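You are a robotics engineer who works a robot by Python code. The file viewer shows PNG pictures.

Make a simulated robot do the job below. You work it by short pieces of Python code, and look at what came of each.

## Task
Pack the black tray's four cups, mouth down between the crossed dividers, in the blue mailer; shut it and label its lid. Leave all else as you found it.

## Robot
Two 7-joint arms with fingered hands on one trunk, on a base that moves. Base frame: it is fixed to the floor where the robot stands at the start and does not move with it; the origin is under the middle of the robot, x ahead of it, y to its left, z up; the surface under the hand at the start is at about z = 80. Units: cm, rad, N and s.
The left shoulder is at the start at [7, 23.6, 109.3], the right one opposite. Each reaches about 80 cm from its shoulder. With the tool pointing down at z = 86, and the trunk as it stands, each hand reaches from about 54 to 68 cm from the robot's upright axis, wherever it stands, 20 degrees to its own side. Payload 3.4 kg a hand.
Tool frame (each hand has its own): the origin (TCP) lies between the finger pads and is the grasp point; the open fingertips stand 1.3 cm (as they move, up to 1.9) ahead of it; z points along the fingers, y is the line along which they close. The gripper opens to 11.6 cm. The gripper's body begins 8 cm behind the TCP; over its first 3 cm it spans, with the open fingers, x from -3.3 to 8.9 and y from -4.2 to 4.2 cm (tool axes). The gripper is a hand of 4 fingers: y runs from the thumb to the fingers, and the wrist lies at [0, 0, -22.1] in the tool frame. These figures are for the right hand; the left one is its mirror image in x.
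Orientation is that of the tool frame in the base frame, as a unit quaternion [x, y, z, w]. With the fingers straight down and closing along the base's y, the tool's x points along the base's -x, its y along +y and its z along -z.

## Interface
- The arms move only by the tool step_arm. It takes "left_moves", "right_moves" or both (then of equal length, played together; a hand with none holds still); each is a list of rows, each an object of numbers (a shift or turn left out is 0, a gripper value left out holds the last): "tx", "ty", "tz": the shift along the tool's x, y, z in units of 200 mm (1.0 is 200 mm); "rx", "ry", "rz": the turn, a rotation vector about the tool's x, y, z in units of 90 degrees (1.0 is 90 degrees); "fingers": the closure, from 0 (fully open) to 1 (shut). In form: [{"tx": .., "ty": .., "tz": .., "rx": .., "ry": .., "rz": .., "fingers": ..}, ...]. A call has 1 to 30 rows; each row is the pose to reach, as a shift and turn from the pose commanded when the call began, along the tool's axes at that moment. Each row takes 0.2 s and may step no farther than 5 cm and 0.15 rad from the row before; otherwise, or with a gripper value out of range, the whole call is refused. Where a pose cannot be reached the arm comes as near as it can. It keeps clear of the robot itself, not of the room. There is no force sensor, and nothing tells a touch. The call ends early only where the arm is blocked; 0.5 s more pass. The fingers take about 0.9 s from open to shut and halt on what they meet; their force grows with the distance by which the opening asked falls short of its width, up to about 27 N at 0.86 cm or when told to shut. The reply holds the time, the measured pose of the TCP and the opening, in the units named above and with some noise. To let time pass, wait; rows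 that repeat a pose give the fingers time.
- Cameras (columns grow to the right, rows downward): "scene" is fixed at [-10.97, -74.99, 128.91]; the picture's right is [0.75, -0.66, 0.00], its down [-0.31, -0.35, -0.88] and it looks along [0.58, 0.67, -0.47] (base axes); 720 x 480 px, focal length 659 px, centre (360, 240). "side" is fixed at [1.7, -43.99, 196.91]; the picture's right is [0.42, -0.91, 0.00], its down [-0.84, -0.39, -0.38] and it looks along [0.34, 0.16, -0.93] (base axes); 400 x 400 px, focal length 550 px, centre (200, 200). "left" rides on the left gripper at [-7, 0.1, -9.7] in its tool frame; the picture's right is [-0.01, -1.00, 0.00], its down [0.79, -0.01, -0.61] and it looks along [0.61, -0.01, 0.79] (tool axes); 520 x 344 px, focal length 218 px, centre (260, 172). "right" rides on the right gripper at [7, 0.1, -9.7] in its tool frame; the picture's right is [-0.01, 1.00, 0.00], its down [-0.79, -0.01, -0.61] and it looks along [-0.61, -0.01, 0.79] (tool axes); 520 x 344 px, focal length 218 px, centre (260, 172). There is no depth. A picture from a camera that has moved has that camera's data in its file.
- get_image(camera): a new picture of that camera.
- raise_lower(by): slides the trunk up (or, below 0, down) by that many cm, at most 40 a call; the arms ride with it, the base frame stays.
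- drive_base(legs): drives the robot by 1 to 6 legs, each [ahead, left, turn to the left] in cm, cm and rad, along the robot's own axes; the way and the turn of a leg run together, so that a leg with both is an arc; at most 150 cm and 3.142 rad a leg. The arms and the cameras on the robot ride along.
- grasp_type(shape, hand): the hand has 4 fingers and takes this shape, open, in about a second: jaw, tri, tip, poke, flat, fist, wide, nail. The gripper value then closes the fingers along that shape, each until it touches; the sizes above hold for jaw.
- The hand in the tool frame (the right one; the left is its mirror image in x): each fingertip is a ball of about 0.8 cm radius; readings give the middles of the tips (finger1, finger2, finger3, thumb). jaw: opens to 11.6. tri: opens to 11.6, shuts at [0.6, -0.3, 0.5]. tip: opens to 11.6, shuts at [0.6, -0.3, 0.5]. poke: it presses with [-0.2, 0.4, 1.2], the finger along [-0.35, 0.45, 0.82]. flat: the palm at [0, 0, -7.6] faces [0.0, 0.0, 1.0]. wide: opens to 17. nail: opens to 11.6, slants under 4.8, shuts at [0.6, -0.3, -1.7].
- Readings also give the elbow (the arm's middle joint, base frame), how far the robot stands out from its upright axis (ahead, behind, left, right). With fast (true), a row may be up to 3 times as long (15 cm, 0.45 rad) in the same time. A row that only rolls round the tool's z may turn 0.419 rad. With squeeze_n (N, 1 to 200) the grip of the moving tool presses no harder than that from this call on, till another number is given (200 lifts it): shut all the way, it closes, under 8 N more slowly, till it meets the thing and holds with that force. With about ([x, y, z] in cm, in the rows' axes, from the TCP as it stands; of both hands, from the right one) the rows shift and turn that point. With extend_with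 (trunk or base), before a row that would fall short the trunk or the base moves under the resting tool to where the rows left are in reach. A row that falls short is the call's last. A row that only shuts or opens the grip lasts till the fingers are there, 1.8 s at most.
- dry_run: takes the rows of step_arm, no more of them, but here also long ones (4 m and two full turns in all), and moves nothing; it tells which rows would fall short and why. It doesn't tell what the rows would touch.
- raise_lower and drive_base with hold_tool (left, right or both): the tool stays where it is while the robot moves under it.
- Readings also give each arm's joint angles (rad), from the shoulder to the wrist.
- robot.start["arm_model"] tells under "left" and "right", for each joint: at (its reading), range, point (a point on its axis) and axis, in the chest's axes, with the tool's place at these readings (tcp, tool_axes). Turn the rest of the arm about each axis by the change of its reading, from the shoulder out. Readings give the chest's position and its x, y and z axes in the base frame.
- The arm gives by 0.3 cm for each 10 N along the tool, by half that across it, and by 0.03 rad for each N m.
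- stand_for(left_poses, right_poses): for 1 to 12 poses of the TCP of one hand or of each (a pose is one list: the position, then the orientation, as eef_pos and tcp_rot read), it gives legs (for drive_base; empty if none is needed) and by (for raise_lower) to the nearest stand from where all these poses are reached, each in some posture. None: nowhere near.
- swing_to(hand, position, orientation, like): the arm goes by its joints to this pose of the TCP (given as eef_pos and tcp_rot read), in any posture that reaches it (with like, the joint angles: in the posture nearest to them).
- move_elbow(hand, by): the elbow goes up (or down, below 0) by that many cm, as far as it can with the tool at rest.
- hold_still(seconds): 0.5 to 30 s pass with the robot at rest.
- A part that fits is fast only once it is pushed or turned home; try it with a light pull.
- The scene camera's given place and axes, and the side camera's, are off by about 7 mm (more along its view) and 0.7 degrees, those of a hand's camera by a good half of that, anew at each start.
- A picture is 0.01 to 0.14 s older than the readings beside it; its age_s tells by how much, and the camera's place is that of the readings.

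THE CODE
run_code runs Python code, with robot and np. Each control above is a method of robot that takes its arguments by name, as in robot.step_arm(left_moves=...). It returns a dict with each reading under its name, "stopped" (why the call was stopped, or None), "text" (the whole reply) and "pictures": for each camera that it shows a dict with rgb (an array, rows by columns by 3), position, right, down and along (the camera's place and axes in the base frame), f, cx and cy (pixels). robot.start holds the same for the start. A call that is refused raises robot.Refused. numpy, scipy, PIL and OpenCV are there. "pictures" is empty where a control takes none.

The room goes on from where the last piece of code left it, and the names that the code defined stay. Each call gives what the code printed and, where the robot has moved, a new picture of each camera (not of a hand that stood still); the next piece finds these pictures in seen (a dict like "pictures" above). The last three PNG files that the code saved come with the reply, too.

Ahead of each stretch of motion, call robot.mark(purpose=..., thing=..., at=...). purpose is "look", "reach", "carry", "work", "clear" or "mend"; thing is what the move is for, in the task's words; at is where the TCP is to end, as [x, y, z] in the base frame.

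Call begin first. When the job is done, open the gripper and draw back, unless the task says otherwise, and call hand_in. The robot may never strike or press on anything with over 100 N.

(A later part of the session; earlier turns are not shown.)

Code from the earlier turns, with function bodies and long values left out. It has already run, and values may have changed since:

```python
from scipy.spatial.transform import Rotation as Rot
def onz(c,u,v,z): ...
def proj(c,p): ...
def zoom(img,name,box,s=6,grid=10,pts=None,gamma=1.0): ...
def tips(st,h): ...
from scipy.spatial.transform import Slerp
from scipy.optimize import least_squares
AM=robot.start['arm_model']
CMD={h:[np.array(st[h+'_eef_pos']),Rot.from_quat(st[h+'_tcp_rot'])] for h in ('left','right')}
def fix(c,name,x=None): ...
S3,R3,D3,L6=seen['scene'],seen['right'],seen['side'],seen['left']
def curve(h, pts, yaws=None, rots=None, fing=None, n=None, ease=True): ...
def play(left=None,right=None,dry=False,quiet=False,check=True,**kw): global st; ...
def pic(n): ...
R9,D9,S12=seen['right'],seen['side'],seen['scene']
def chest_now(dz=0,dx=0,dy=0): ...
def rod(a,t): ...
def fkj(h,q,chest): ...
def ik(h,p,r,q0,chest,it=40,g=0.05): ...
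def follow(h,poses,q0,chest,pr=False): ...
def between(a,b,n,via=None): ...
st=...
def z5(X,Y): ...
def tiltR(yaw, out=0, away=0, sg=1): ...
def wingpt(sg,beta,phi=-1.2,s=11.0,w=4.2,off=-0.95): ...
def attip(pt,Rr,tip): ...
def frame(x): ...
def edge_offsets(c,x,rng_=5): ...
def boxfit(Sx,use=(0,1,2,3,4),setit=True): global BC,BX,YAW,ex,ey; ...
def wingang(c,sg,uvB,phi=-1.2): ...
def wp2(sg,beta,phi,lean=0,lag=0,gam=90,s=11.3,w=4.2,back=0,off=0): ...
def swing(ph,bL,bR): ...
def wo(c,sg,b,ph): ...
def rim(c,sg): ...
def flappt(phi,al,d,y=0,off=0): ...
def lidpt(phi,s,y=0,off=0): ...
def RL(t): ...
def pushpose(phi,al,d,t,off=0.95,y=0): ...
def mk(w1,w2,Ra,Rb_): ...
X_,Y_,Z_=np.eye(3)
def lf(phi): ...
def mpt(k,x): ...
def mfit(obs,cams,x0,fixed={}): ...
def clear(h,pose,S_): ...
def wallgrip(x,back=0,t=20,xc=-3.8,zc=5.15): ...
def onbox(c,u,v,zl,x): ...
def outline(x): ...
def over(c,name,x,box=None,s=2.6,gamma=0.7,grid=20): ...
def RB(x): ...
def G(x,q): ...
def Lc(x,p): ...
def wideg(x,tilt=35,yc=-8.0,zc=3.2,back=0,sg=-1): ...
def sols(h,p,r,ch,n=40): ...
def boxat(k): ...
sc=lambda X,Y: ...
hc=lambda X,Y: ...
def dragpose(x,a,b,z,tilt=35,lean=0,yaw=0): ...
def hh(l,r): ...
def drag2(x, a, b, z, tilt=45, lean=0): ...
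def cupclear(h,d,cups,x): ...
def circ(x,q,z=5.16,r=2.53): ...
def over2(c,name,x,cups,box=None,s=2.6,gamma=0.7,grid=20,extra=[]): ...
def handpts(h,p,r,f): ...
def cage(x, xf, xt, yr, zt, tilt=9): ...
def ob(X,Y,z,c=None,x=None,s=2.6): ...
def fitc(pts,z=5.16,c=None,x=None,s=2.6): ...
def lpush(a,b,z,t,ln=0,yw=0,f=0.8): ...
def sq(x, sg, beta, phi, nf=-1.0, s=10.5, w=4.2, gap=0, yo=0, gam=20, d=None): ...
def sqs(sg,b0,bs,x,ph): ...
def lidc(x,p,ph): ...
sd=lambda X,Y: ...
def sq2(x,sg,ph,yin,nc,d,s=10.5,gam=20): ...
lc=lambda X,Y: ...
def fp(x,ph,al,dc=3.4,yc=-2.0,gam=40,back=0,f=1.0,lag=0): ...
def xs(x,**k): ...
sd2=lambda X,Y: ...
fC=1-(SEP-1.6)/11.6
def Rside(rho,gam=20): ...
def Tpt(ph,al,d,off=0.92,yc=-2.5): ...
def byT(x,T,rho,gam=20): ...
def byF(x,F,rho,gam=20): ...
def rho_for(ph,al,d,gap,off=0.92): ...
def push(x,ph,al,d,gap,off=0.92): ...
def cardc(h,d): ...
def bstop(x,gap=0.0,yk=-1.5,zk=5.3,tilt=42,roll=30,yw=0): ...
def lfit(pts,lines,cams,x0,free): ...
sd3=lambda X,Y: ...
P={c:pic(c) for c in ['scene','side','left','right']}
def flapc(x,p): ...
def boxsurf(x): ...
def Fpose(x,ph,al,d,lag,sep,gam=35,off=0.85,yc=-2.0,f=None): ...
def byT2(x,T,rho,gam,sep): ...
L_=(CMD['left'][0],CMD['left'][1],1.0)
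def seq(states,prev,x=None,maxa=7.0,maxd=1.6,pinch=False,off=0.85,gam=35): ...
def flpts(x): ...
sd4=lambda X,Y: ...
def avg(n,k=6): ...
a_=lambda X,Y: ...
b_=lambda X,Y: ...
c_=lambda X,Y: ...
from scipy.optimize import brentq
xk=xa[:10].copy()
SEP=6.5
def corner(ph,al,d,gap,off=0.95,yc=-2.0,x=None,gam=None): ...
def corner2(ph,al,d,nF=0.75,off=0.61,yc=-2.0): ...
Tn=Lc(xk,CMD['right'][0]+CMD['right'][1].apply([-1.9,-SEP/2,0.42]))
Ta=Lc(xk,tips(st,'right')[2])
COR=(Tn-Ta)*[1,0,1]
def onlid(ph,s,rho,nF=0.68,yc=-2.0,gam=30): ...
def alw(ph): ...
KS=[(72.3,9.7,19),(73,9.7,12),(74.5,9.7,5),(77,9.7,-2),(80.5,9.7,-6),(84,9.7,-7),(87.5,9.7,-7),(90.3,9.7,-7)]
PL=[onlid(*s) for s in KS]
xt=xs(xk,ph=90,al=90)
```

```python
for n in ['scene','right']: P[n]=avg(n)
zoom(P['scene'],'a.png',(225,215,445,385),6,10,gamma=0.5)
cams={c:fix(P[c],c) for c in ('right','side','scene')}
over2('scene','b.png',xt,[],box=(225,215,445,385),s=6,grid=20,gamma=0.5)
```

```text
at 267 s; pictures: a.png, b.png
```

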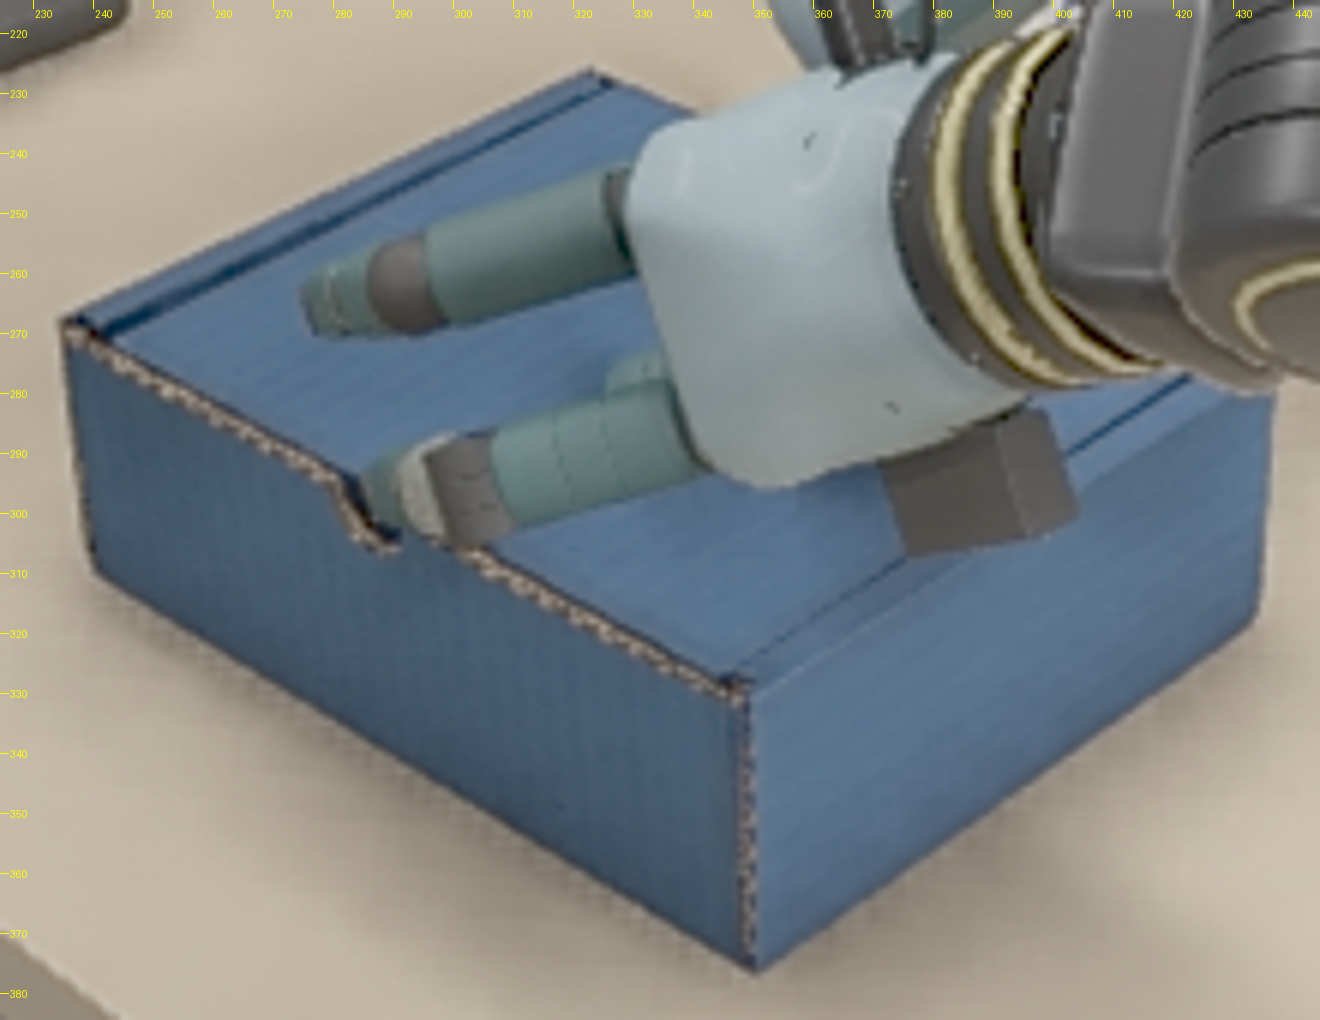

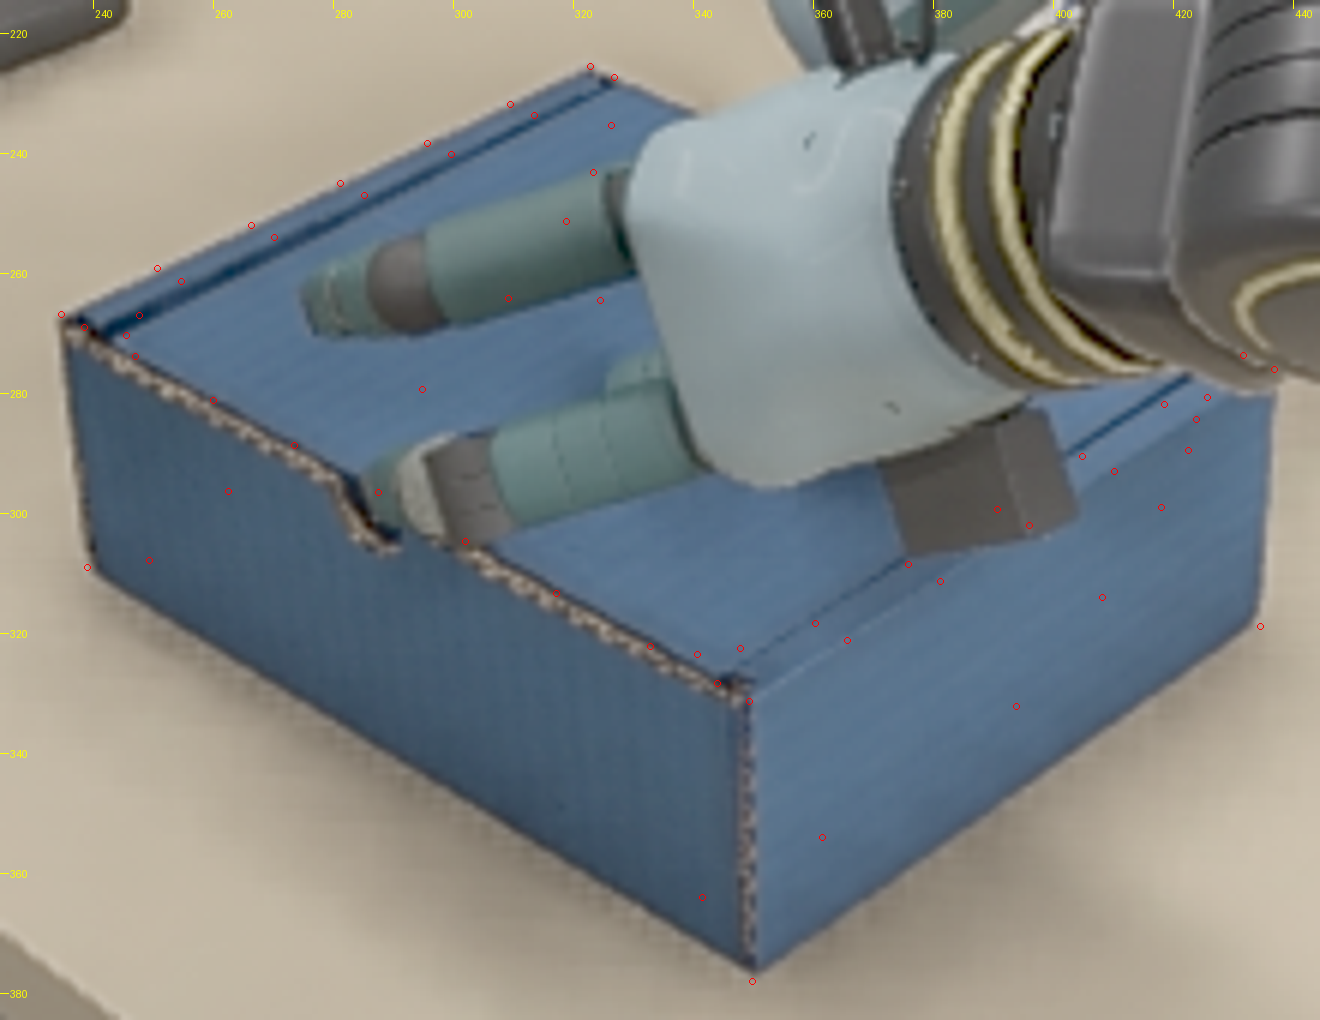

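```python
p0,r0=CMD['right']
robot.mark(purpose="work",thing="press the mailer's lid home",at=[float(v) for v in p0-[0,0,0.25]])
play(right=[(p0-[0,0,0.25],r0,fC)])
print(Lc(xk,tips(st,'right')).round(2)); P0=pic('scene')
robot.mark(purpose="clear",thing="mailer's lid",at=[float(v) for v in p0+[0,0,2.0]])
play(right=[(p0+[0,0,0.6],r0,fC),(p0+[0,0,2.0],r0,fC)])
for n in ['scene','right']: P[n]=avg(n)
zoom(P0,'a.png',(225,215,445,385),6,10,gamma=0.5)
zoom(P['scene'],'b.png',(225,215,445,385),6,10,gamma=0.5)
```

```text
right pos [28.14, -21.99, 89.28] err [ 0.01 -0.07  0.16] rerr [-0.1 -0.6 -0.2] open 4.77 q [1.712, 0.606, -2.471, 1.789, 0.424, 0.489, 2.461] elbow [21.2, -58.93, 122.81]
t 268.4 stopped None base [-12.15, -23.69, 0.074] chest [-11.4, -23.86, 121.84]
[[-1.7  -0.13 10.14]
 [-2.29 -2.06  6.94]
 [-8.5  -2.09  7.64]
 [-8.14 -0.2  10.84]]
right pos [28.17, -21.87, 91.29] err [ 0.04  0.05 -0.08] rerr [-0.  -0.2 -0.1] open 4.86 q [1.785, 0.613, -2.491, 1.836, 0.424, 0.489, 2.503] elbow [21.12, -59.6, 124.56]
t 269.4 stopped None base [-12.15, -23.69, 0.074] chest [-11.34, -23.84, 121.83]
at 269 s; pictures: scene, right, side, a.png, b.png
```

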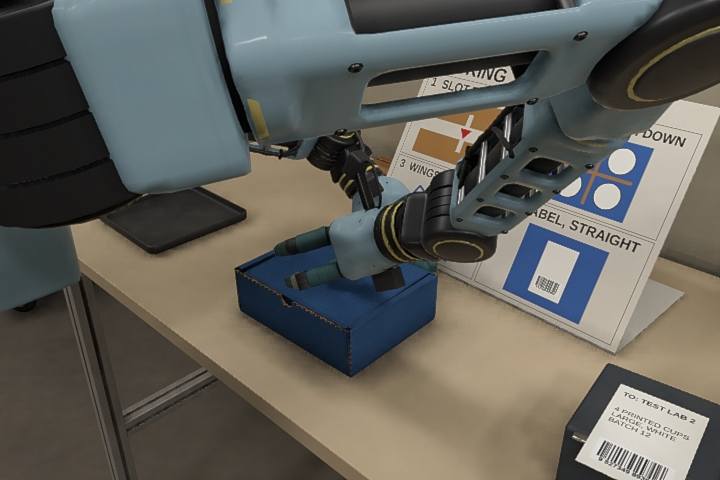

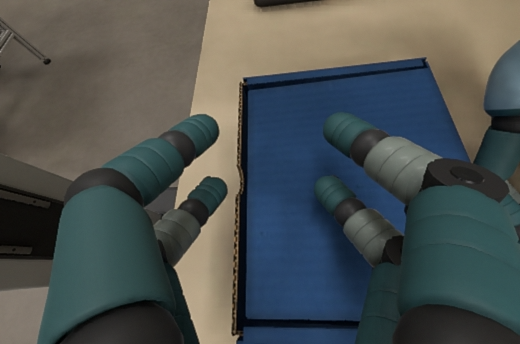

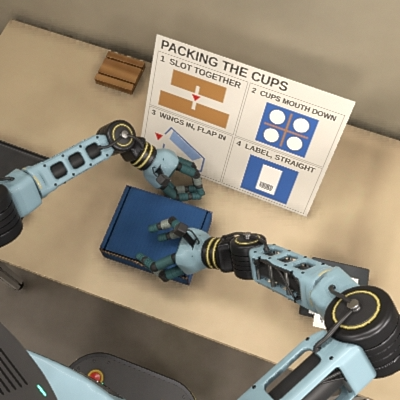

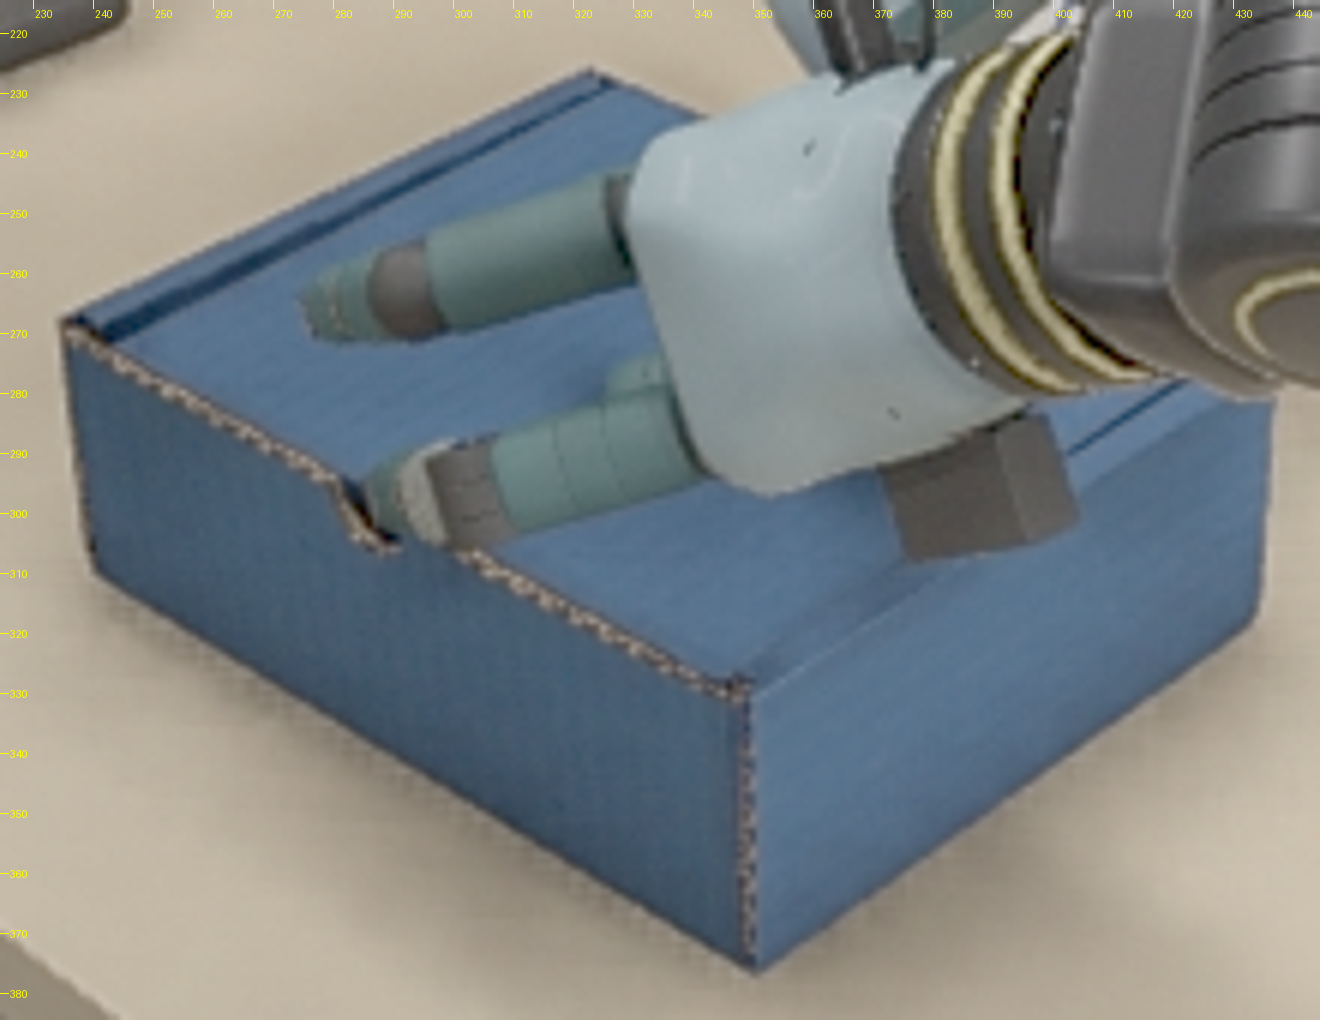

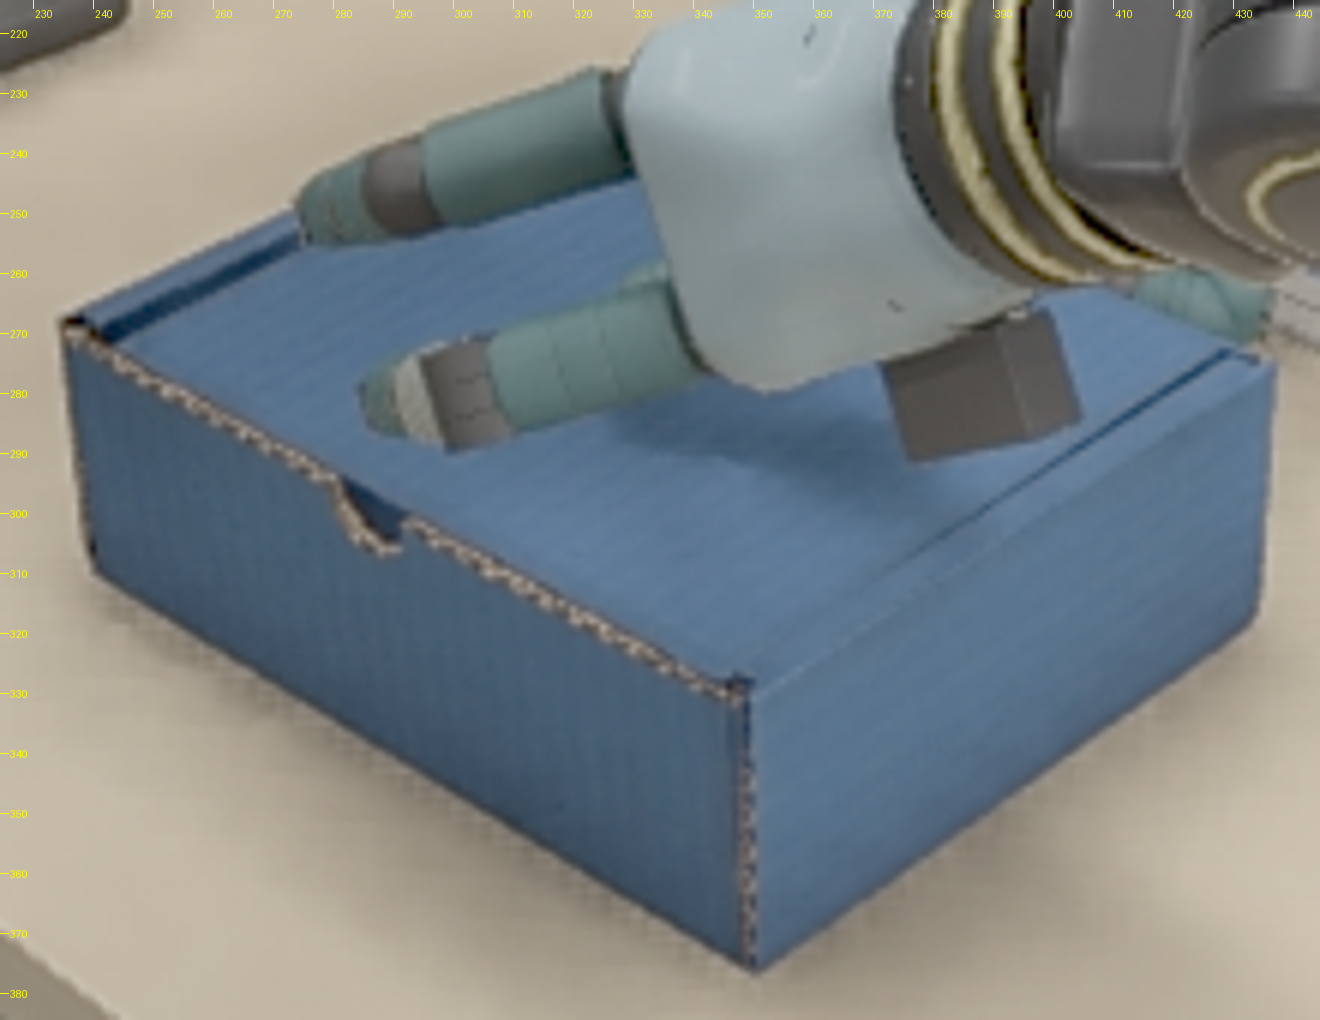

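```python
for nm in ['R9','R3','D3','S3']:
    v=globals()[nm]; print(nm,type(v),v['rgb'].shape,v['position'],v['along'])
zoom(R9,'a.png',(0,0,520,344),2.6,20,gamma=0.6)
zoom(P['scene'],'b.png',(540,350,720,480),7,10,gamma=0.5)
zoom(D3,'c.png',(280,240,400,350),9,10,gamma=0.6)
```

```text
R9 <class 'dict'> (344, 520, 3) [ 22.25 -47.11 118.96] [ 0.5458  0.2615 -0.796 ]
R3 <class 'dict'> (344, 520, 3) [ 23.35 -36.49 118.91] [ 0.604  -0.0055 -0.797 ]
D3 <class 'dict'> (400, 400, 3) [  1.7  -43.99 196.91] [ 0.3446  0.1592 -0.9251]
S3 <class 'dict'> (480, 720, 3) [-10.97 -74.99 128.91] [ 0.5822  0.6655 -0.467 ]
at 269 s; pictures: a.png, b.png, c.png
```

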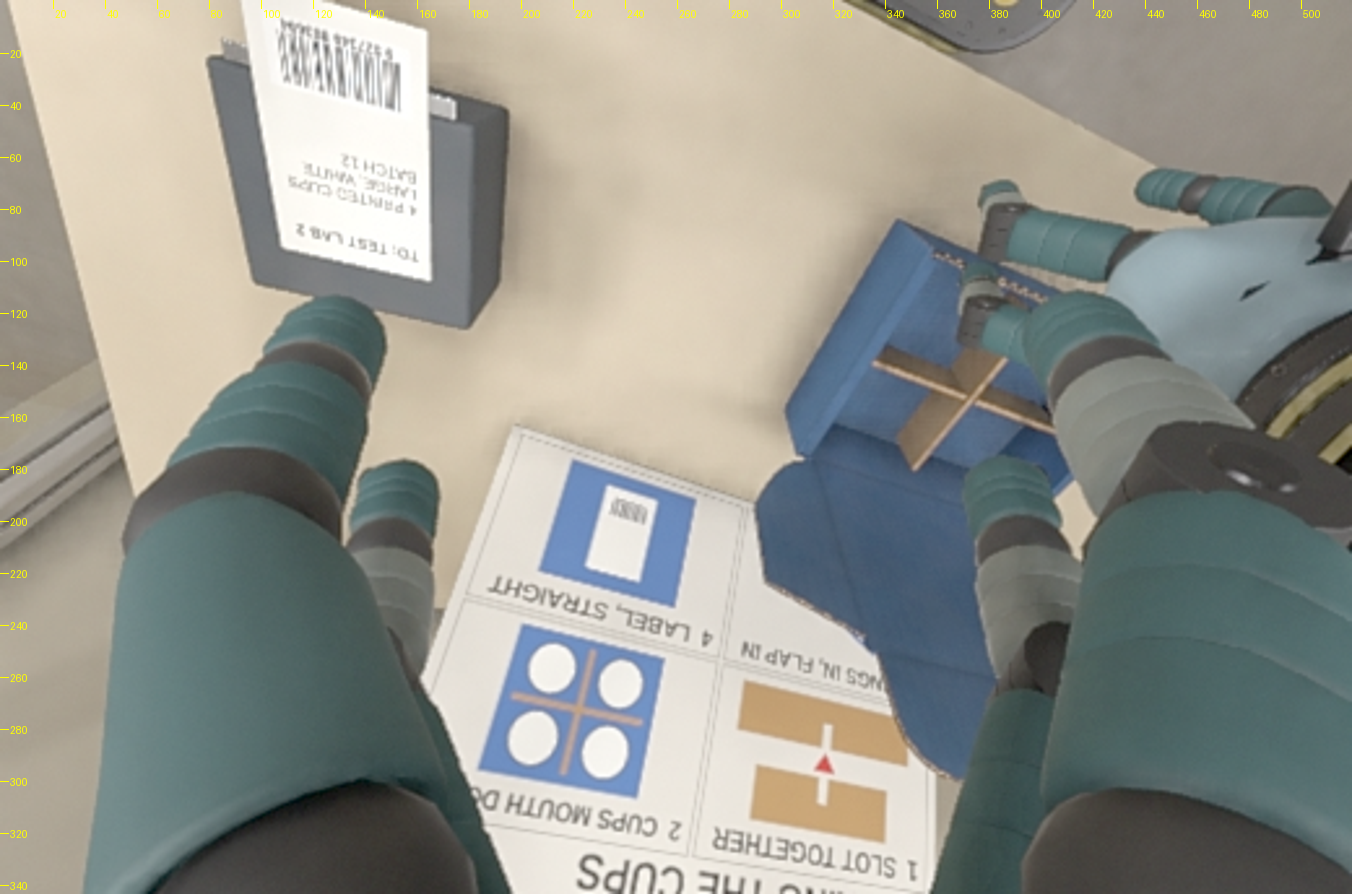

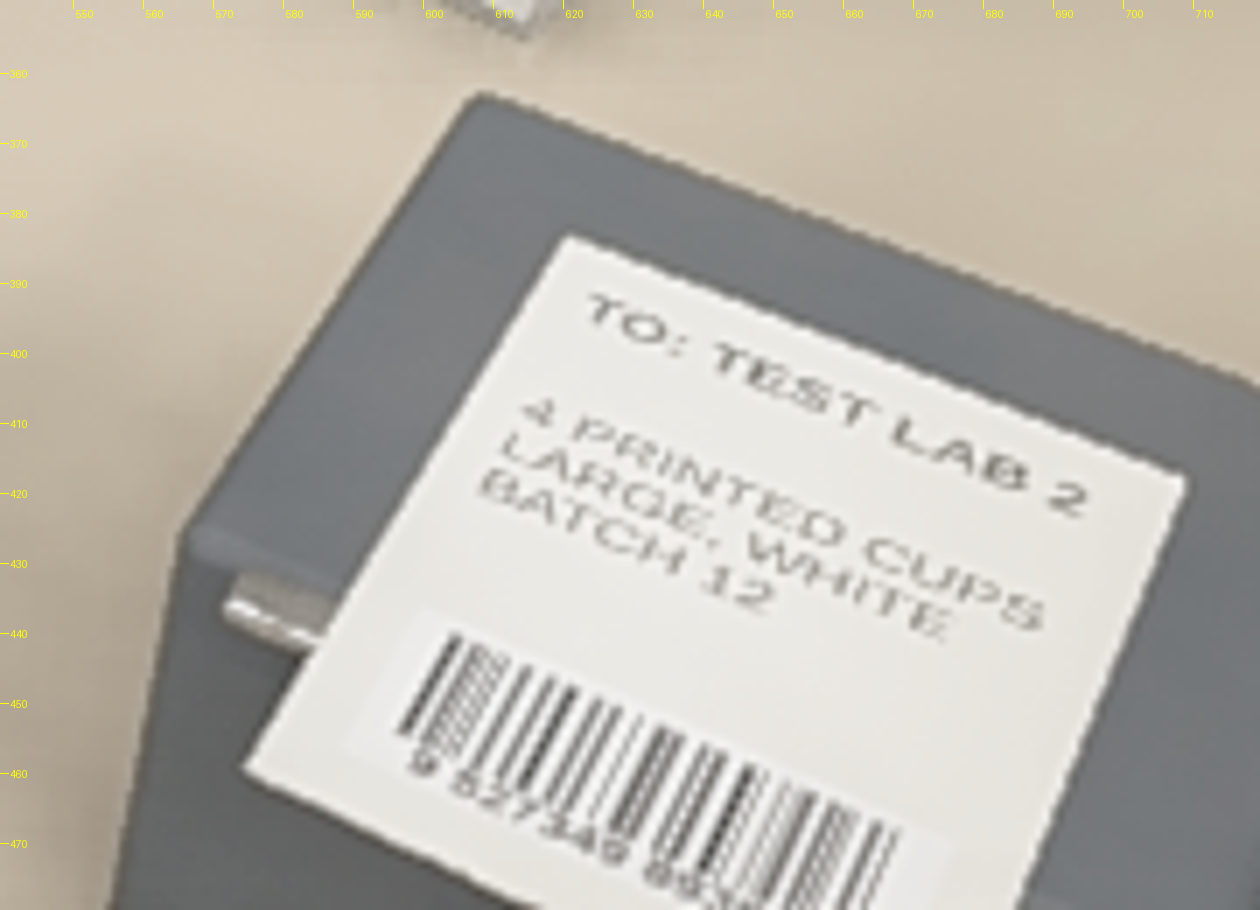

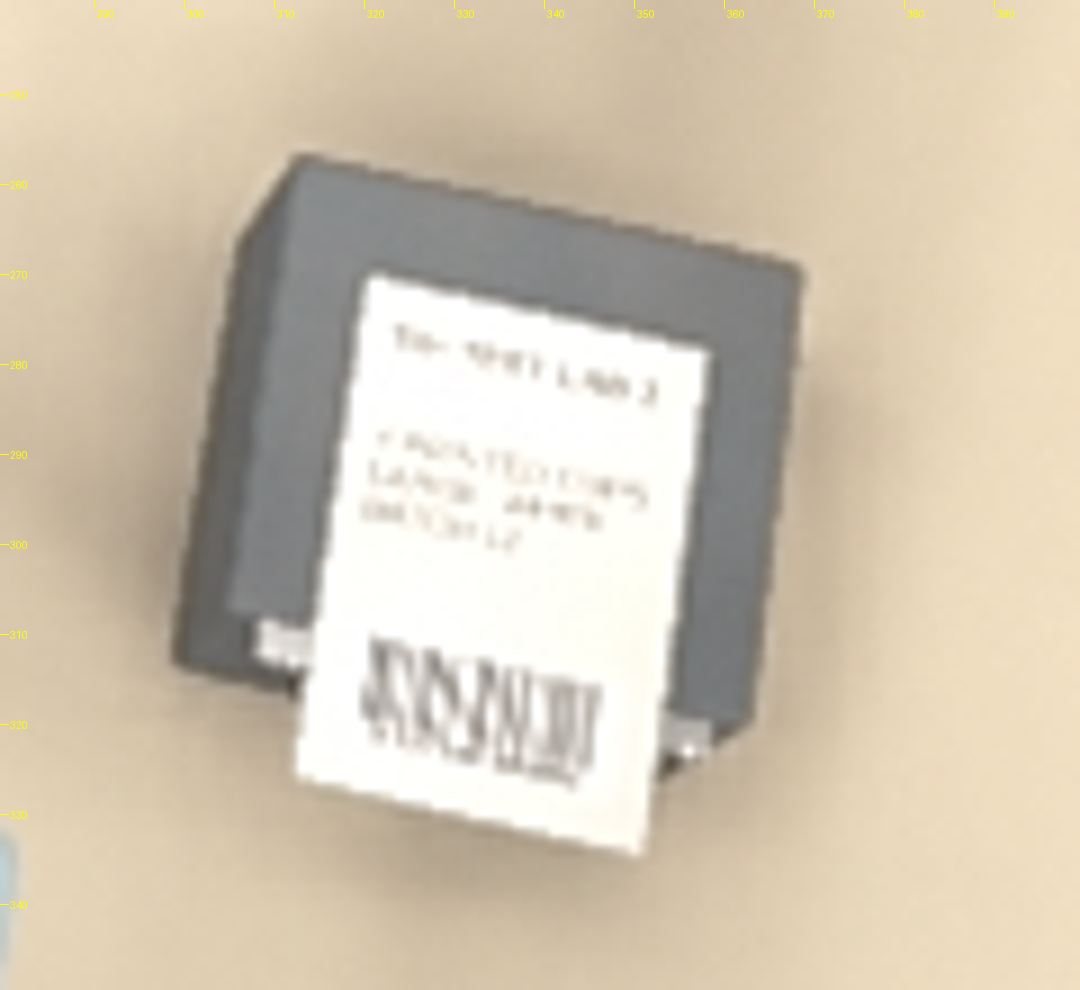

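```python
cS=fix(P['scene'],'scene'); cD=fix(D3,'side'); cR=fix(R9,'right')
s_=lambda X,Y:(540+X/7,350+Y/7); d_=lambda X,Y:(280+X/9,240+Y/9)
def tri3(obs):
    def res(p): return np.concatenate([proj(c,p)-np.array(uv) for c,uv in obs])
    o=least_squares(res,[35,-55,87]); return o.x.round(2),o.fun.round(1)
LB={}
for k,obs in {'TL':[(cS,s_(567,235)),(cD,d_(368,275)),(cR,hc(431,281))],'TR':[(cS,s_(1188,478)),(cD,d_(711,352)),(cR,hc(281,247))],'BL':[(cS,s_(243,770)),(cD,d_(296,776)),(cR,hc(428,31))],
   'dBL':[(cS,s_(480,90)),(cD,d_(298,153)),(cR,hc(468,329))],'dFL':[(cS,s_(182,530)),(cD,d_(228,612)),(cR,hc(473,125))],'bar':[(cS,s_(222,605)),(cD,d_(253,660)),(cR,hc(457,100))],
   'dBR':[(cD,d_(805,266)),(cR,hc(253,283))],'dFR':[(cD,d_(752,727)),(cR,hc(207,59))]}.items():
    LB[k],e=tri3(obs); print(k,LB[k],e)
for z in (87.3,87.6): print('BR',onz(cD,*d_(642,857),z).round(2),'BL',onz(cD,*d_(296,776),z).round(2),'TL',onz(cD,*d_(368,275),z).round(2),'TR',onz(cD,*d_(711,352),z).round(2))
print('foot',onz(cD,*d_(171,664),80.13).round(2))
u=LB['TL']-LB['BL']; v=LB['TL']-LB['TR']; print(np.linalg.norm(u),np.degrees(np.arctan2(u[1],u[0])),np.linalg.norm(v),np.degrees(np.arctan2(v[1],v[0]))-90)
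uh=u/np.linalg.norm(u); print('bar from end',(LB['bar']-LB['BL'])@uh,'body from end',(LB['dFL']-LB['BL'])@uh)
```

```text
TL [ 39.23 -54.75  87.42] [ 0.1 -0.2  0.3 -0.9  0.3 -0.8]
TR [ 40.69 -62.32  87.54] [ 0.4 -0.2 -0.3 -0.9  0.4 -1. ]
BL [ 27.96 -57.06  87.29] [ 0.3  0.  -0.1 -1.4  0.4 -0.7]
dBL [ 41.32 -52.28  87.26] [ 0.1 -0.2  0.2 -0.8  0.2 -0.9]
dFL [ 30.69 -54.43  87.38] [ 0.2 -0.  -0.1 -1.2  0.2 -0.8]
bar [ 30.04 -55.39  87.26] [-0.2  0.1  0.4 -1.5  0.  -0.7]
dBR [ 43.45 -63.6   87.74] [-0.3 -1.  -0.2 -0.7]
dFR [ 33.33 -66.01  87.02] [ 0.5 -1.6  0.3 -0.9]
BR [ 29.22 -64.66  87.3 ] BL [ 27.72 -57.16  87.3 ] TL [ 39.07 -54.76  87.3 ] TR [ 40.62 -62.47  87.3 ]
BR [ 29.14 -64.6   87.6 ] BL [ 27.64 -57.13  87.6 ] TL [ 38.96 -54.73  87.6 ] TR [ 40.51 -62.42  87.6 ]
foot [ 30.63 -54.42  80.13]
11.505038026881959 11.583418604687086 7.710440973122096 10.916403672022696
bar from end 2.372473688154984 body from end 3.203301015945275
at 269 s; pictures: none, as the robot has not moved
```

```python
print(np.array(AM['right']['range']).round(2).tolist()); print(np.array(AM['left']['range']).round(2).tolist())
print({k:st[k] for k in st if 'stand' in k or 'out' in k})
def Rlab(yaw,pitch,up=1):
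    y_=np.radians(yaw); p_=np.radians(pitch); z=np.array([np.cos(y_)*np.cos(p_),np.sin(y_)*np.cos(p_),-np.sin(p_)])
    y=up*np.array([np.cos(y_)*np.sin(p_),np.sin(y_)*np.sin(p_),np.cos(p_)]); return Rot.from_matrix(np.c_[np.cross(y,z),y,z])
LYAW=11.4; ul=np.array([np.cos(np.radians(LYAW)),np.sin(np.radians(LYAW)),0]); vl=np.cross(Z_,ul)
LC=np.array([*((LB['BL']+LB['TR'])/2)[:2],87.38]); LE=LC-5.75*ul; print(LC,LE)
```

```text
[[-1.15, 2.97], [-0.4, 2.57], [-2.57, 2.57], [0.03, 2.51], [-2.86, 2.86], [-2.01, 2.01], [-3.0, 3.0]]
[[-1.15, 2.97], [-0.4, 2.57], [-2.57, 2.57], [0.03, 2.51], [-2.86, 2.86], [-2.01, 2.01], [-3.0, 3.0]]
{"right joints allow a turn about the tool's z of": [0.524, -6.283], 'stands out': [63.4, 26.3, 31.9, 45.6]}
[ 34.325 -59.69   87.38 ] [ 28.68844075 -60.82652971  87.38      ]
at 269 s; pictures: none, as the robot has not moved
```

```python
ch=chest_now()
BOXC=G(xk,np.array([0.15,0,6.4]))
def placepose(pitch,up=1,h=0.0,grip=1.1):
    r=Rlab(xk[5],pitch,up); far=G(xk,np.array([0.15+5.75,0,6.45+h]))
    return far-r.apply([0,0,11.5-grip+0.42]),r
for up in (1,-1):
    r=Rlab(LYAW,0,up); p=LE+ul*(1.1-0.42)
    print('pinch up',up,p.round(1)); sols('right',p,r,ch,n=30)
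    p,r=placepose(22,up); print('place up',up,p.round(1)); sols('right',p,r,ch,n=30)
print(st['right_joint angles'])
```

```text
pinch up 1 [ 29.4 -60.7  87.4]
    [ 0.07  1.44 -1.36  1.8   1.52  1.26 -0.33] elb [ -0. -73. 116.] m 0.72
    [-0.7   0.17  0.48  1.8  -0.64  0.65  0.99] elb [-18. -54. 100.] m 0.45
    [-0.63  0.05  0.57  1.8   2.27 -0.74 -2.  ] elb [-17. -51.  98.] m 0.45
    [-0.91  0.82  0.09  1.8   0.75  0.69 -0.01] elb [-14. -68. 108.] m 0.24
    [ 0.6   1.44 -1.93  1.8  -1.57 -1.32  2.81] elb [  2. -73. 116.] m 0.19
    [ 2.73  1.74  2.31  1.8   1.45  1.19 -0.32] elb [ -2. -73. 115.] m 0.23
    [ 2.54  1.77  2.53  1.8  -1.74 -1.14  2.83] elb [ -3. -73. 115.] m 0.03
    [-0.69  1.33 -0.49  1.8  -1.77 -1.1   2.83] elb [ -4. -73. 114.] m 0.17
place up 1 [ 28.9 -20.4  90.6]
    [-0.36  0.01 -0.86  2.03 -1.17 -0.94  0.97] elb [-11. -46.  96.] m 0.42
    [ 0.53  0.36 -1.58  2.03 -0.66 -1.63  1.51] elb [ 11. -53.  99.] m 0.37
    [ 1.61 -0.19 -2.41  2.03 -2.74  1.79 -0.55] elb [ 23. -38. 121.] m 0.12
    [ 0.13  0.3  -1.24  2.03  2.24  1.38 -1.89] elb [  2. -52.  95.] m 0.48
pinch up -1 [ 29.4 -60.7  87.4]
    [ 0.5   1.44 -1.82  1.8   1.56  1.31  2.81] elb [  1. -73. 116.] m 0.19
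    [ 2.74  1.73  2.31  1.8  -1.69 -1.19 -0.32] elb [ -2. -73. 115.] m 0.23
    [-0.82  1.25 -0.31  1.8   1.29  1.03  2.86] elb [ -6. -73. 113.] m 0.15
    [-0.65  0.09  0.54  1.8   2.33 -0.71  1.1 ] elb [-17. -52.  99.] m 0.49
    [2.74 1.73 2.3  1.8  1.45 1.19 2.82] elb [ -2. -73. 115.] m 0.18
    [-0.58 -0.02  0.63  1.8  -0.98  0.8  -1.94] elb [-16. -49.  98.] m 0.39
    [-0.92  1.   -0.04  1.8  -2.13 -0.82 -0.17] elb [-11. -70. 111.] m 0.23
    [ 0.62  1.44 -1.95  1.8  -1.57 -1.32 -0.33] elb [  2. -73. 116.] m 0.61
    [-0.5   1.39 -0.73  1.8  -1.71 -1.17 -0.32] elb [ -2. -73. 115.] m 0.66
    [-0.88  0.65  0.18  1.8  -2.7  -0.6   0.2 ] elb [-16. -65. 106.] m 0.16
place up -1 [ 28.9 -20.4  90.6]
    [ 1.57 -0.14 -2.39  2.03 -2.79  1.81  2.54] elb [ 23. -39. 120.] m 0.07
    [ 1.39  0.03 -2.27  2.03  0.13 -1.86 -0.83] elb [ 23. -43. 115.] m 0.15
    [-0.07  0.21 -1.08  2.03 -1.01 -1.23 -2.  ] elb [ -3. -50.  95.] m 0.48
    [ 0.51  0.36 -1.56  2.03 -0.67 -1.62 -1.65] elb [ 11. -53.  99.] m 0.39
[1.785, 0.613, -2.491, 1.836, 0.424, 0.489, 2.503]
at 269 s; pictures: none, as the robot has not moved
```

```python
xk=xs(xk,ph=91.3,al=88); SF=boxsurf(xk); SF={k:SF[k] for k in('lid','front','back','Lwall','Rwall')}
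dc=np.array([37.1,-59.2,0])
SF['disp']=np.array([dc+a*ul+b*vl+z*Z_ for a in np.linspace(-5.5,5.5,12) for b in np.linspace(-5.9,5.9,13) for z in ((81,83,85,87.4) if abs(a)>5.4 or abs(b)>5.8 else (87.4,))]+[LE+2.4*ul+b*vl-0.1*Z_ for b in np.linspace(-5,5,21)])
SF['label']=np.array([LE+a*ul+b*vl for a in np.linspace(0,3,7) for b in np.linspace(-3.85,3.85,17)])
Rp=Rlab(LYAW,0,1); fO=1-3.0/11.6
pre=LE-ul*2.2
r0=CMD['right'][1]; sl=Slerp([0,1],Rot.concatenate([r0,Rp]))
Rpl=curve('right',[(27,-27,95.5),(23.5,-45,95),(22.5,-59.5,89),pre-ul*1.5,pre],rots=[(0,sl(0.08)),(1,sl(0.55)),(2,sl(0.95)),(3,Rp)],fing=[(1,fC),(2,fO)])
print(len(Rpl))
for p_ in Rpl: print(p_[0].round(1),min(clear('right',p_,SF).items(),key=lambda t:t[1]),(lambda c:(c[0][:,2]-c[1]).min().round(1))(handpts('right',*p_)))
w,j,e,qs=follow('right',Rpl,np.array(st['right_joint angles']),ch); print(w,j,e,qs[-1].round(2))
def Rdn(tilt=0,yaw=0):
    z=-Z_; y=X_; return RB(xk)*Rot.from_euler('z',yaw,degrees=True)*Rot.from_euler('y',tilt,degrees=True)*Rot.from_matrix(np.c_[np.cross(y,z),y,z])
RL=Rdn(); l0=CMD['left'][1]; sl2=Slerp([0,1],Rot.concatenate([l0,RL]))
print(Lc(xk,CMD['left'][0]).round(1))
Lpl=curve('left',[G(xk,np.array(v)) for v in [(13.6,-1.5,7.2),(12.6,1.5,11.5),(8.5,1.5,13.0)]],rots=[(0,sl2(0.03)),(1,sl2(0.45)),(2,RL)],n=12)
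for p_ in Lpl: print(Lc(xk,p_[0]).round(1),min(clear('left',p_,SF).items(),key=lambda t:t[1]),cardc('left',p_) if cardc.__code__.co_argcount==2 else '')
w,j,e,qs=follow('left',Lpl+[(G(xk,np.array([x_,0,7.2])),RL,1) for x_ in (4.3,0,-5)],np.array(st['left_joint angles']),ch); print(w,j,e,np.array(qs[-4:]).round(2))
```

```text
17
[ 27.8 -23.2  92.8] ('lid', 3.6) 89.9
[ 27.3 -25.7  95.1] ('lid', 6.2) 92.4
[ 26.7 -28.4  95.5] ('front', 6.6) 92.7
[ 26.1 -31.   95.5] ('front', 6.5) 92.3
[ 25.5 -33.6  95.4] ('front', 7.1) 92.0
[ 24.9 -36.4  95.4] ('front', 8.6) 91.7
[ 24.4 -39.2  95.3] ('front', 10.5) 91.4
[ 23.9 -41.9  95.2] ('front', 11.9) 91.1
[ 23.5 -44.6  95. ] ('disp', 11.7) 90.8
[ 23.3 -47.2  94.7] ('disp', 10.3) 90.5
[ 23.  -50.   93.9] ('label', 7.9) 89.8
[ 22.8 -52.8  92.7] ('label', 5.7) 88.4
[ 22.6 -55.4  91.4] ('label', 4.4) 86.7
[ 22.5 -57.6  90.1] ('label', 4.5) 85.2
[ 22.6 -59.8  88.8] ('label', 4.8) 83.5
[ 25.  -61.6  87.4] ('label', 3.3) 81.9
[ 26.5 -61.3  87.4] ('label', 2.1) 81.9
0.0 3 2.149 [ 0.32  1.47 -1.72  1.82  1.52  1.37 -0.33]
[12.9 -4.5  3.7]
[13.4 -2.6  5.8] ('lid', 0.9) 3.1
[13.6 -1.2  7.6] ('lid', 2.4) 4.0
[13.6 -0.4  8.6] ('lid', 3.3) 4.7
[13.4  0.5  9.7] ('lid', 3.9) 5.5
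[13.1  1.1 10.7] ('lid', 4.8) 6.4
[12.7  1.5 11.4] ('lid', 5.5) 7.2
[12.3  1.5 11.8] ('lid', 5.6) 7.8
[11.8  1.6 12.1] ('lid', 5.5) 8.5
[11.1  1.6 12.4] ('lid', 5.3) 9.3
[10.3  1.6 12.7] ('back', 5.2) 10.1
[ 9.4  1.6 12.9] ('lid', 5.3) 11.0
[ 8.5  1.5 13. ] ('lid', 5.4) 11.5
0.0 3 1.304 [[ 2.39 -0.4  -2.57  1.46  0.35  0.79  3.  ]
 [ 2.36 -0.4  -2.57  1.54  0.46  0.63  3.  ]
 [ 2.45 -0.4  -2.57  1.69  0.57  0.57  3.  ]
 [ 2.55 -0.4  -2.57  1.83  0.68  0.5   3.  ]]
at 269 s; pictures: none, as the robot has not moved
```

```python
qL=np.array(st['left_joint angles']); qR=np.array(st['right_joint angles']); print(qL,qR)
for yaw in (-90,-45,0,45,90,135):
    for tl in (0,):
        RL=Rdn(tl,yaw); sl2=Slerp([0,1],Rot.concatenate([l0,RL]))
        Lpl=curve('left',[G(xk,np.array(v)) for v in [(13.6,-1.5,7.2),(12.6,1.5,11.5),(8.5,1.5,13.0)]],rots=[(0,sl2(0.03)),(1,sl2(0.45)),(2,RL)],n=16)
        w,j,e,qs=follow('left',Lpl+[(G(xk,np.array([x_,0,7.2])),RL,1) for x_ in (4.3,0,-5)],qL,ch); print(yaw,round(np.degrees((l0.inv()*RL).magnitude())),w,j,e,qs[-3].round(2),qs[-1].round(2))
w,j,e,qs=follow('right',Rpl,qR,ch); print(np.array(qs).round(2))
play(right=Rpl,dry=True)
```

```text
[ 0.997  0.133 -1.183  0.614 -1.15   1.009  2.48 ] [ 1.785  0.613 -2.491  1.836  0.424  0.489  2.503]
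-90 72 0.0 7 0.012 [ 1.45  0.18 -1.81  1.3  -1.62  1.29  2.73] [ 1.26  0.33 -1.62  1.72 -1.88  1.47  3.  ]
-45 53 0.0 7 0.544 [ 2.02 -0.27 -2.57  1.33 -0.42  0.73  3.  ] [ 2.3  -0.4  -2.57  1.75 -0.09  0.46  3.  ]
0 66 0.0 3 1.304 [ 2.36 -0.4  -2.57  1.54  0.46  0.63  3.  ] [ 2.55 -0.4  -2.57  1.83  0.68  0.5   3.  ]
45 97 0.0 3 1.778 [ 2.65 -0.4  -2.57  1.76  1.04  0.59  3.  ] [ 2.82 -0.4  -2.57  1.99  1.18  0.5   3.  ]
90 136 0.0 3 2.096 [ 2.97 -0.4  -2.57  1.93  1.34  0.43  3.  ] [ 2.97 -0.4  -2.57  2.09  1.4   0.37  3.  ]
135 176 0.0 3 0.098 [ 0.62 -0.2  -0.52  1.29  0.15 -1.92  2.97] [ 0.24 -0.3  -0.51  1.72 -0.16 -2.01  2.88]
[[ 1.81  0.72 -2.45  1.91  0.25  0.44  2.63]
 [ 1.95  0.84 -2.52  2.05  0.14  0.38  2.69]
 [ 2.03  0.99 -2.57  2.18 -0.11  0.28  2.81]
 [ 2.18  1.14 -2.57  2.32 -0.52  0.18  3.  ]
 [ 2.97  1.38 -2.57  2.51 -0.71  0.05  3.  ]
 [ 2.65  2.39 -2.57  2.51 -1.91  1.23  3.  ]
 [ 2.53  2.57 -2.57  2.51 -1.95  1.24  3.  ]
 [ 2.29  2.57 -2.57  2.51 -1.89  0.96  3.  ]
 [ 2.01  2.49 -2.57  2.51 -1.81  0.6   3.  ]
 [ 1.48  2.18 -2.35  2.51 -1.24  0.01  2.56]
 [ 1.68  2.4  -2.53  2.47 -0.78  0.13  1.87]
 [ 1.75  2.5  -2.57  2.37 -0.25  0.22  1.18]
 [ 1.74  2.46 -2.57  2.26  0.35  0.36  0.5 ]
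 [ 1.55  2.09 -2.57  2.15  1.08  0.78 -0.16]
 [ 0.62  1.58 -2.1   1.97  1.48  1.37 -0.34]
 [ 0.41  1.48 -1.86  1.82  1.51  1.42 -0.32]
 [ 0.32  1.47 -1.72  1.82  1.52  1.37 -0.33]]
right hand would fall short: row 4, 5, 6, 7, 8, 9, 10, 11, 12, 13, 14, 15, 16, 17 (row 4: joint 3, 7 at its end (1 is at the shoulder); short by 1.5 cm and 0.087 rad; another posture of the arm reaches the last pose; with extend_with the robot looks for a place from which the rows are in reach)
right fingertips at the last pose, as now bent (base frame): [[26.7, -59.3, 90.6], [27.4, -63.0, 90.7], [27.3, -63.1, 84.2], [26.7, -59.4, 84.2]]
at 269 s; pictures: scene, side
```

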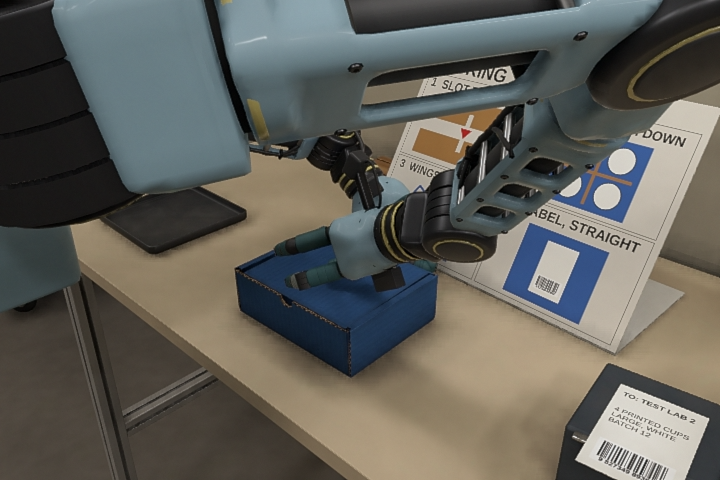

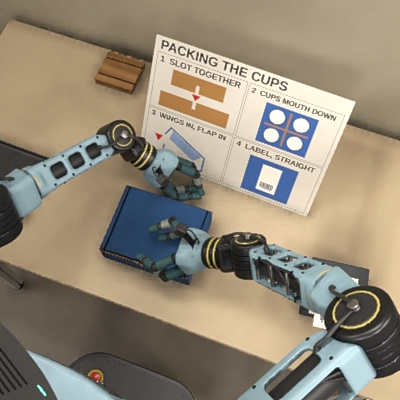

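```python
def fkp(h,q): 
    tcp,T_,P_,J=fkj(h,q,ch); return tcp,Rot.from_matrix(T_),P_
qT,e,_=ik('right',pre-ul*2.5,Rp,[0.07,1.44,-1.36,1.8,1.52,1.26,-0.33],ch); print(qT.round(2),e)
for s in np.linspace(0,1,11):
    p,r,P_=fkp('right',qR+(qT-qR)*s); print(round(s,1),p.round(1),r.as_matrix()[:,2].round(2),r.as_matrix()[:,1].round(2),'elb',P_[3].round(0),'wr',P_[5].round(0))
for yaw in (-135,-180):
    RL=Rdn(0,yaw); sl2=Slerp([0,1],Rot.concatenate([l0,RL]))
    Lpl=curve('left',[G(xk,np.array(v)) for v in [(13.6,-1.5,7.2),(12.6,1.5,11.5),(8.5,1.5,13.0)]],rots=[(0,sl2(0.02)),(1,sl2(0.3)),(2,RL)],n=22)
    w,j,e,qs=follow('left',Lpl+[(G(xk,np.array([x_,0,7.2])),RL,1) for x_ in (4.3,0,-5)],qL,ch); print(yaw,round(np.degrees((l0.inv()*RL).magnitude())),w,j,e,qs[-3].round(2),qs[-1].round(2))
    print(min(min(clear('left',p_,SF).values()) for p_ in Lpl),min(cardc('left',p_) for p_ in Lpl))
```

```text
[-0.05  1.49 -1.4   1.82  1.47  1.41 -0.32] 1.659285232499711e-15
0.0 [ 28.1 -21.9  91.4] [-0.14  0.85 -0.5 ] [ 0.99  0.09 -0.12] elb [ 21. -59. 125.] wr [ 31. -41. 103.]
0.1 [ 25.9 -20.7  92.1] [-0.14  0.94 -0.31] [ 0.99  0.13 -0.06] elb [ 20. -61. 120.] wr [ 29. -41.  99.]
0.2 [ 25.2 -20.8  93. ] [-0.07  0.99 -0.12] [1.   0.07 0.02] elb [ 19. -63. 117.] wr [ 27. -43.  96.]
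0.3 [ 25.7 -22.4  93.4] [0.07 1.   0.03] [ 0.99 -0.07  0.12] elb [ 16. -65. 114.] wr [ 24. -44.  93.]
0.4 [ 26.8 -25.4  93.2] [0.25 0.96 0.13] [ 0.94 -0.27  0.23] elb [ 13. -67. 112.] wr [ 21. -47.  90.]
0.5 [ 27.9 -29.8  92.2] [0.43 0.88 0.17] [ 0.82 -0.47  0.34] elb [ 10. -68. 111.] wr [ 18. -49.  88.]
0.6 [ 28.5 -35.4  90.6] [0.61 0.77 0.17] [ 0.63 -0.61  0.48] elb [  7. -70. 111.] wr [ 15. -52.  87.]
0.7 [ 28.4 -41.7  89. ] [0.76 0.64 0.14] [ 0.42 -0.64  0.64] elb [  4. -71. 111.] wr [ 12. -56.  86.]
0.8 [ 27.5 -48.5  87.7] [0.87 0.49 0.09] [ 0.22 -0.54  0.81] elb [  2. -72. 113.] wr [  8. -59.  86.]
0.9 [ 25.9 -55.3  87.1] [0.94 0.34 0.04] [ 0.07 -0.32  0.95] elb [  0. -73. 114.] wr [  5. -63.  86.]
1.0 [ 24.1 -61.8  87.4] [ 0.98  0.2  -0.  ] [ 0. -0.  1.] elb [ -1. -74. 117.] wr [  2. -66.  87.]
-135 106 0.49 7 0.0 [ 1.43  0.19 -1.78  1.3  -1.64  1.31  1.94] [ 1.42  0.31 -1.79  1.72 -1.76  1.34  2.26]
0.7 3.0
-180 144 0.16 4 0.039 [ 1.44  0.19 -1.78  1.3  -1.64  1.31  1.16] [ 1.43  0.31 -1.8   1.72 -1.75  1.32  1.48]
1.1 3.2
at 269 s; pictures: none, as the robot has not moved
```

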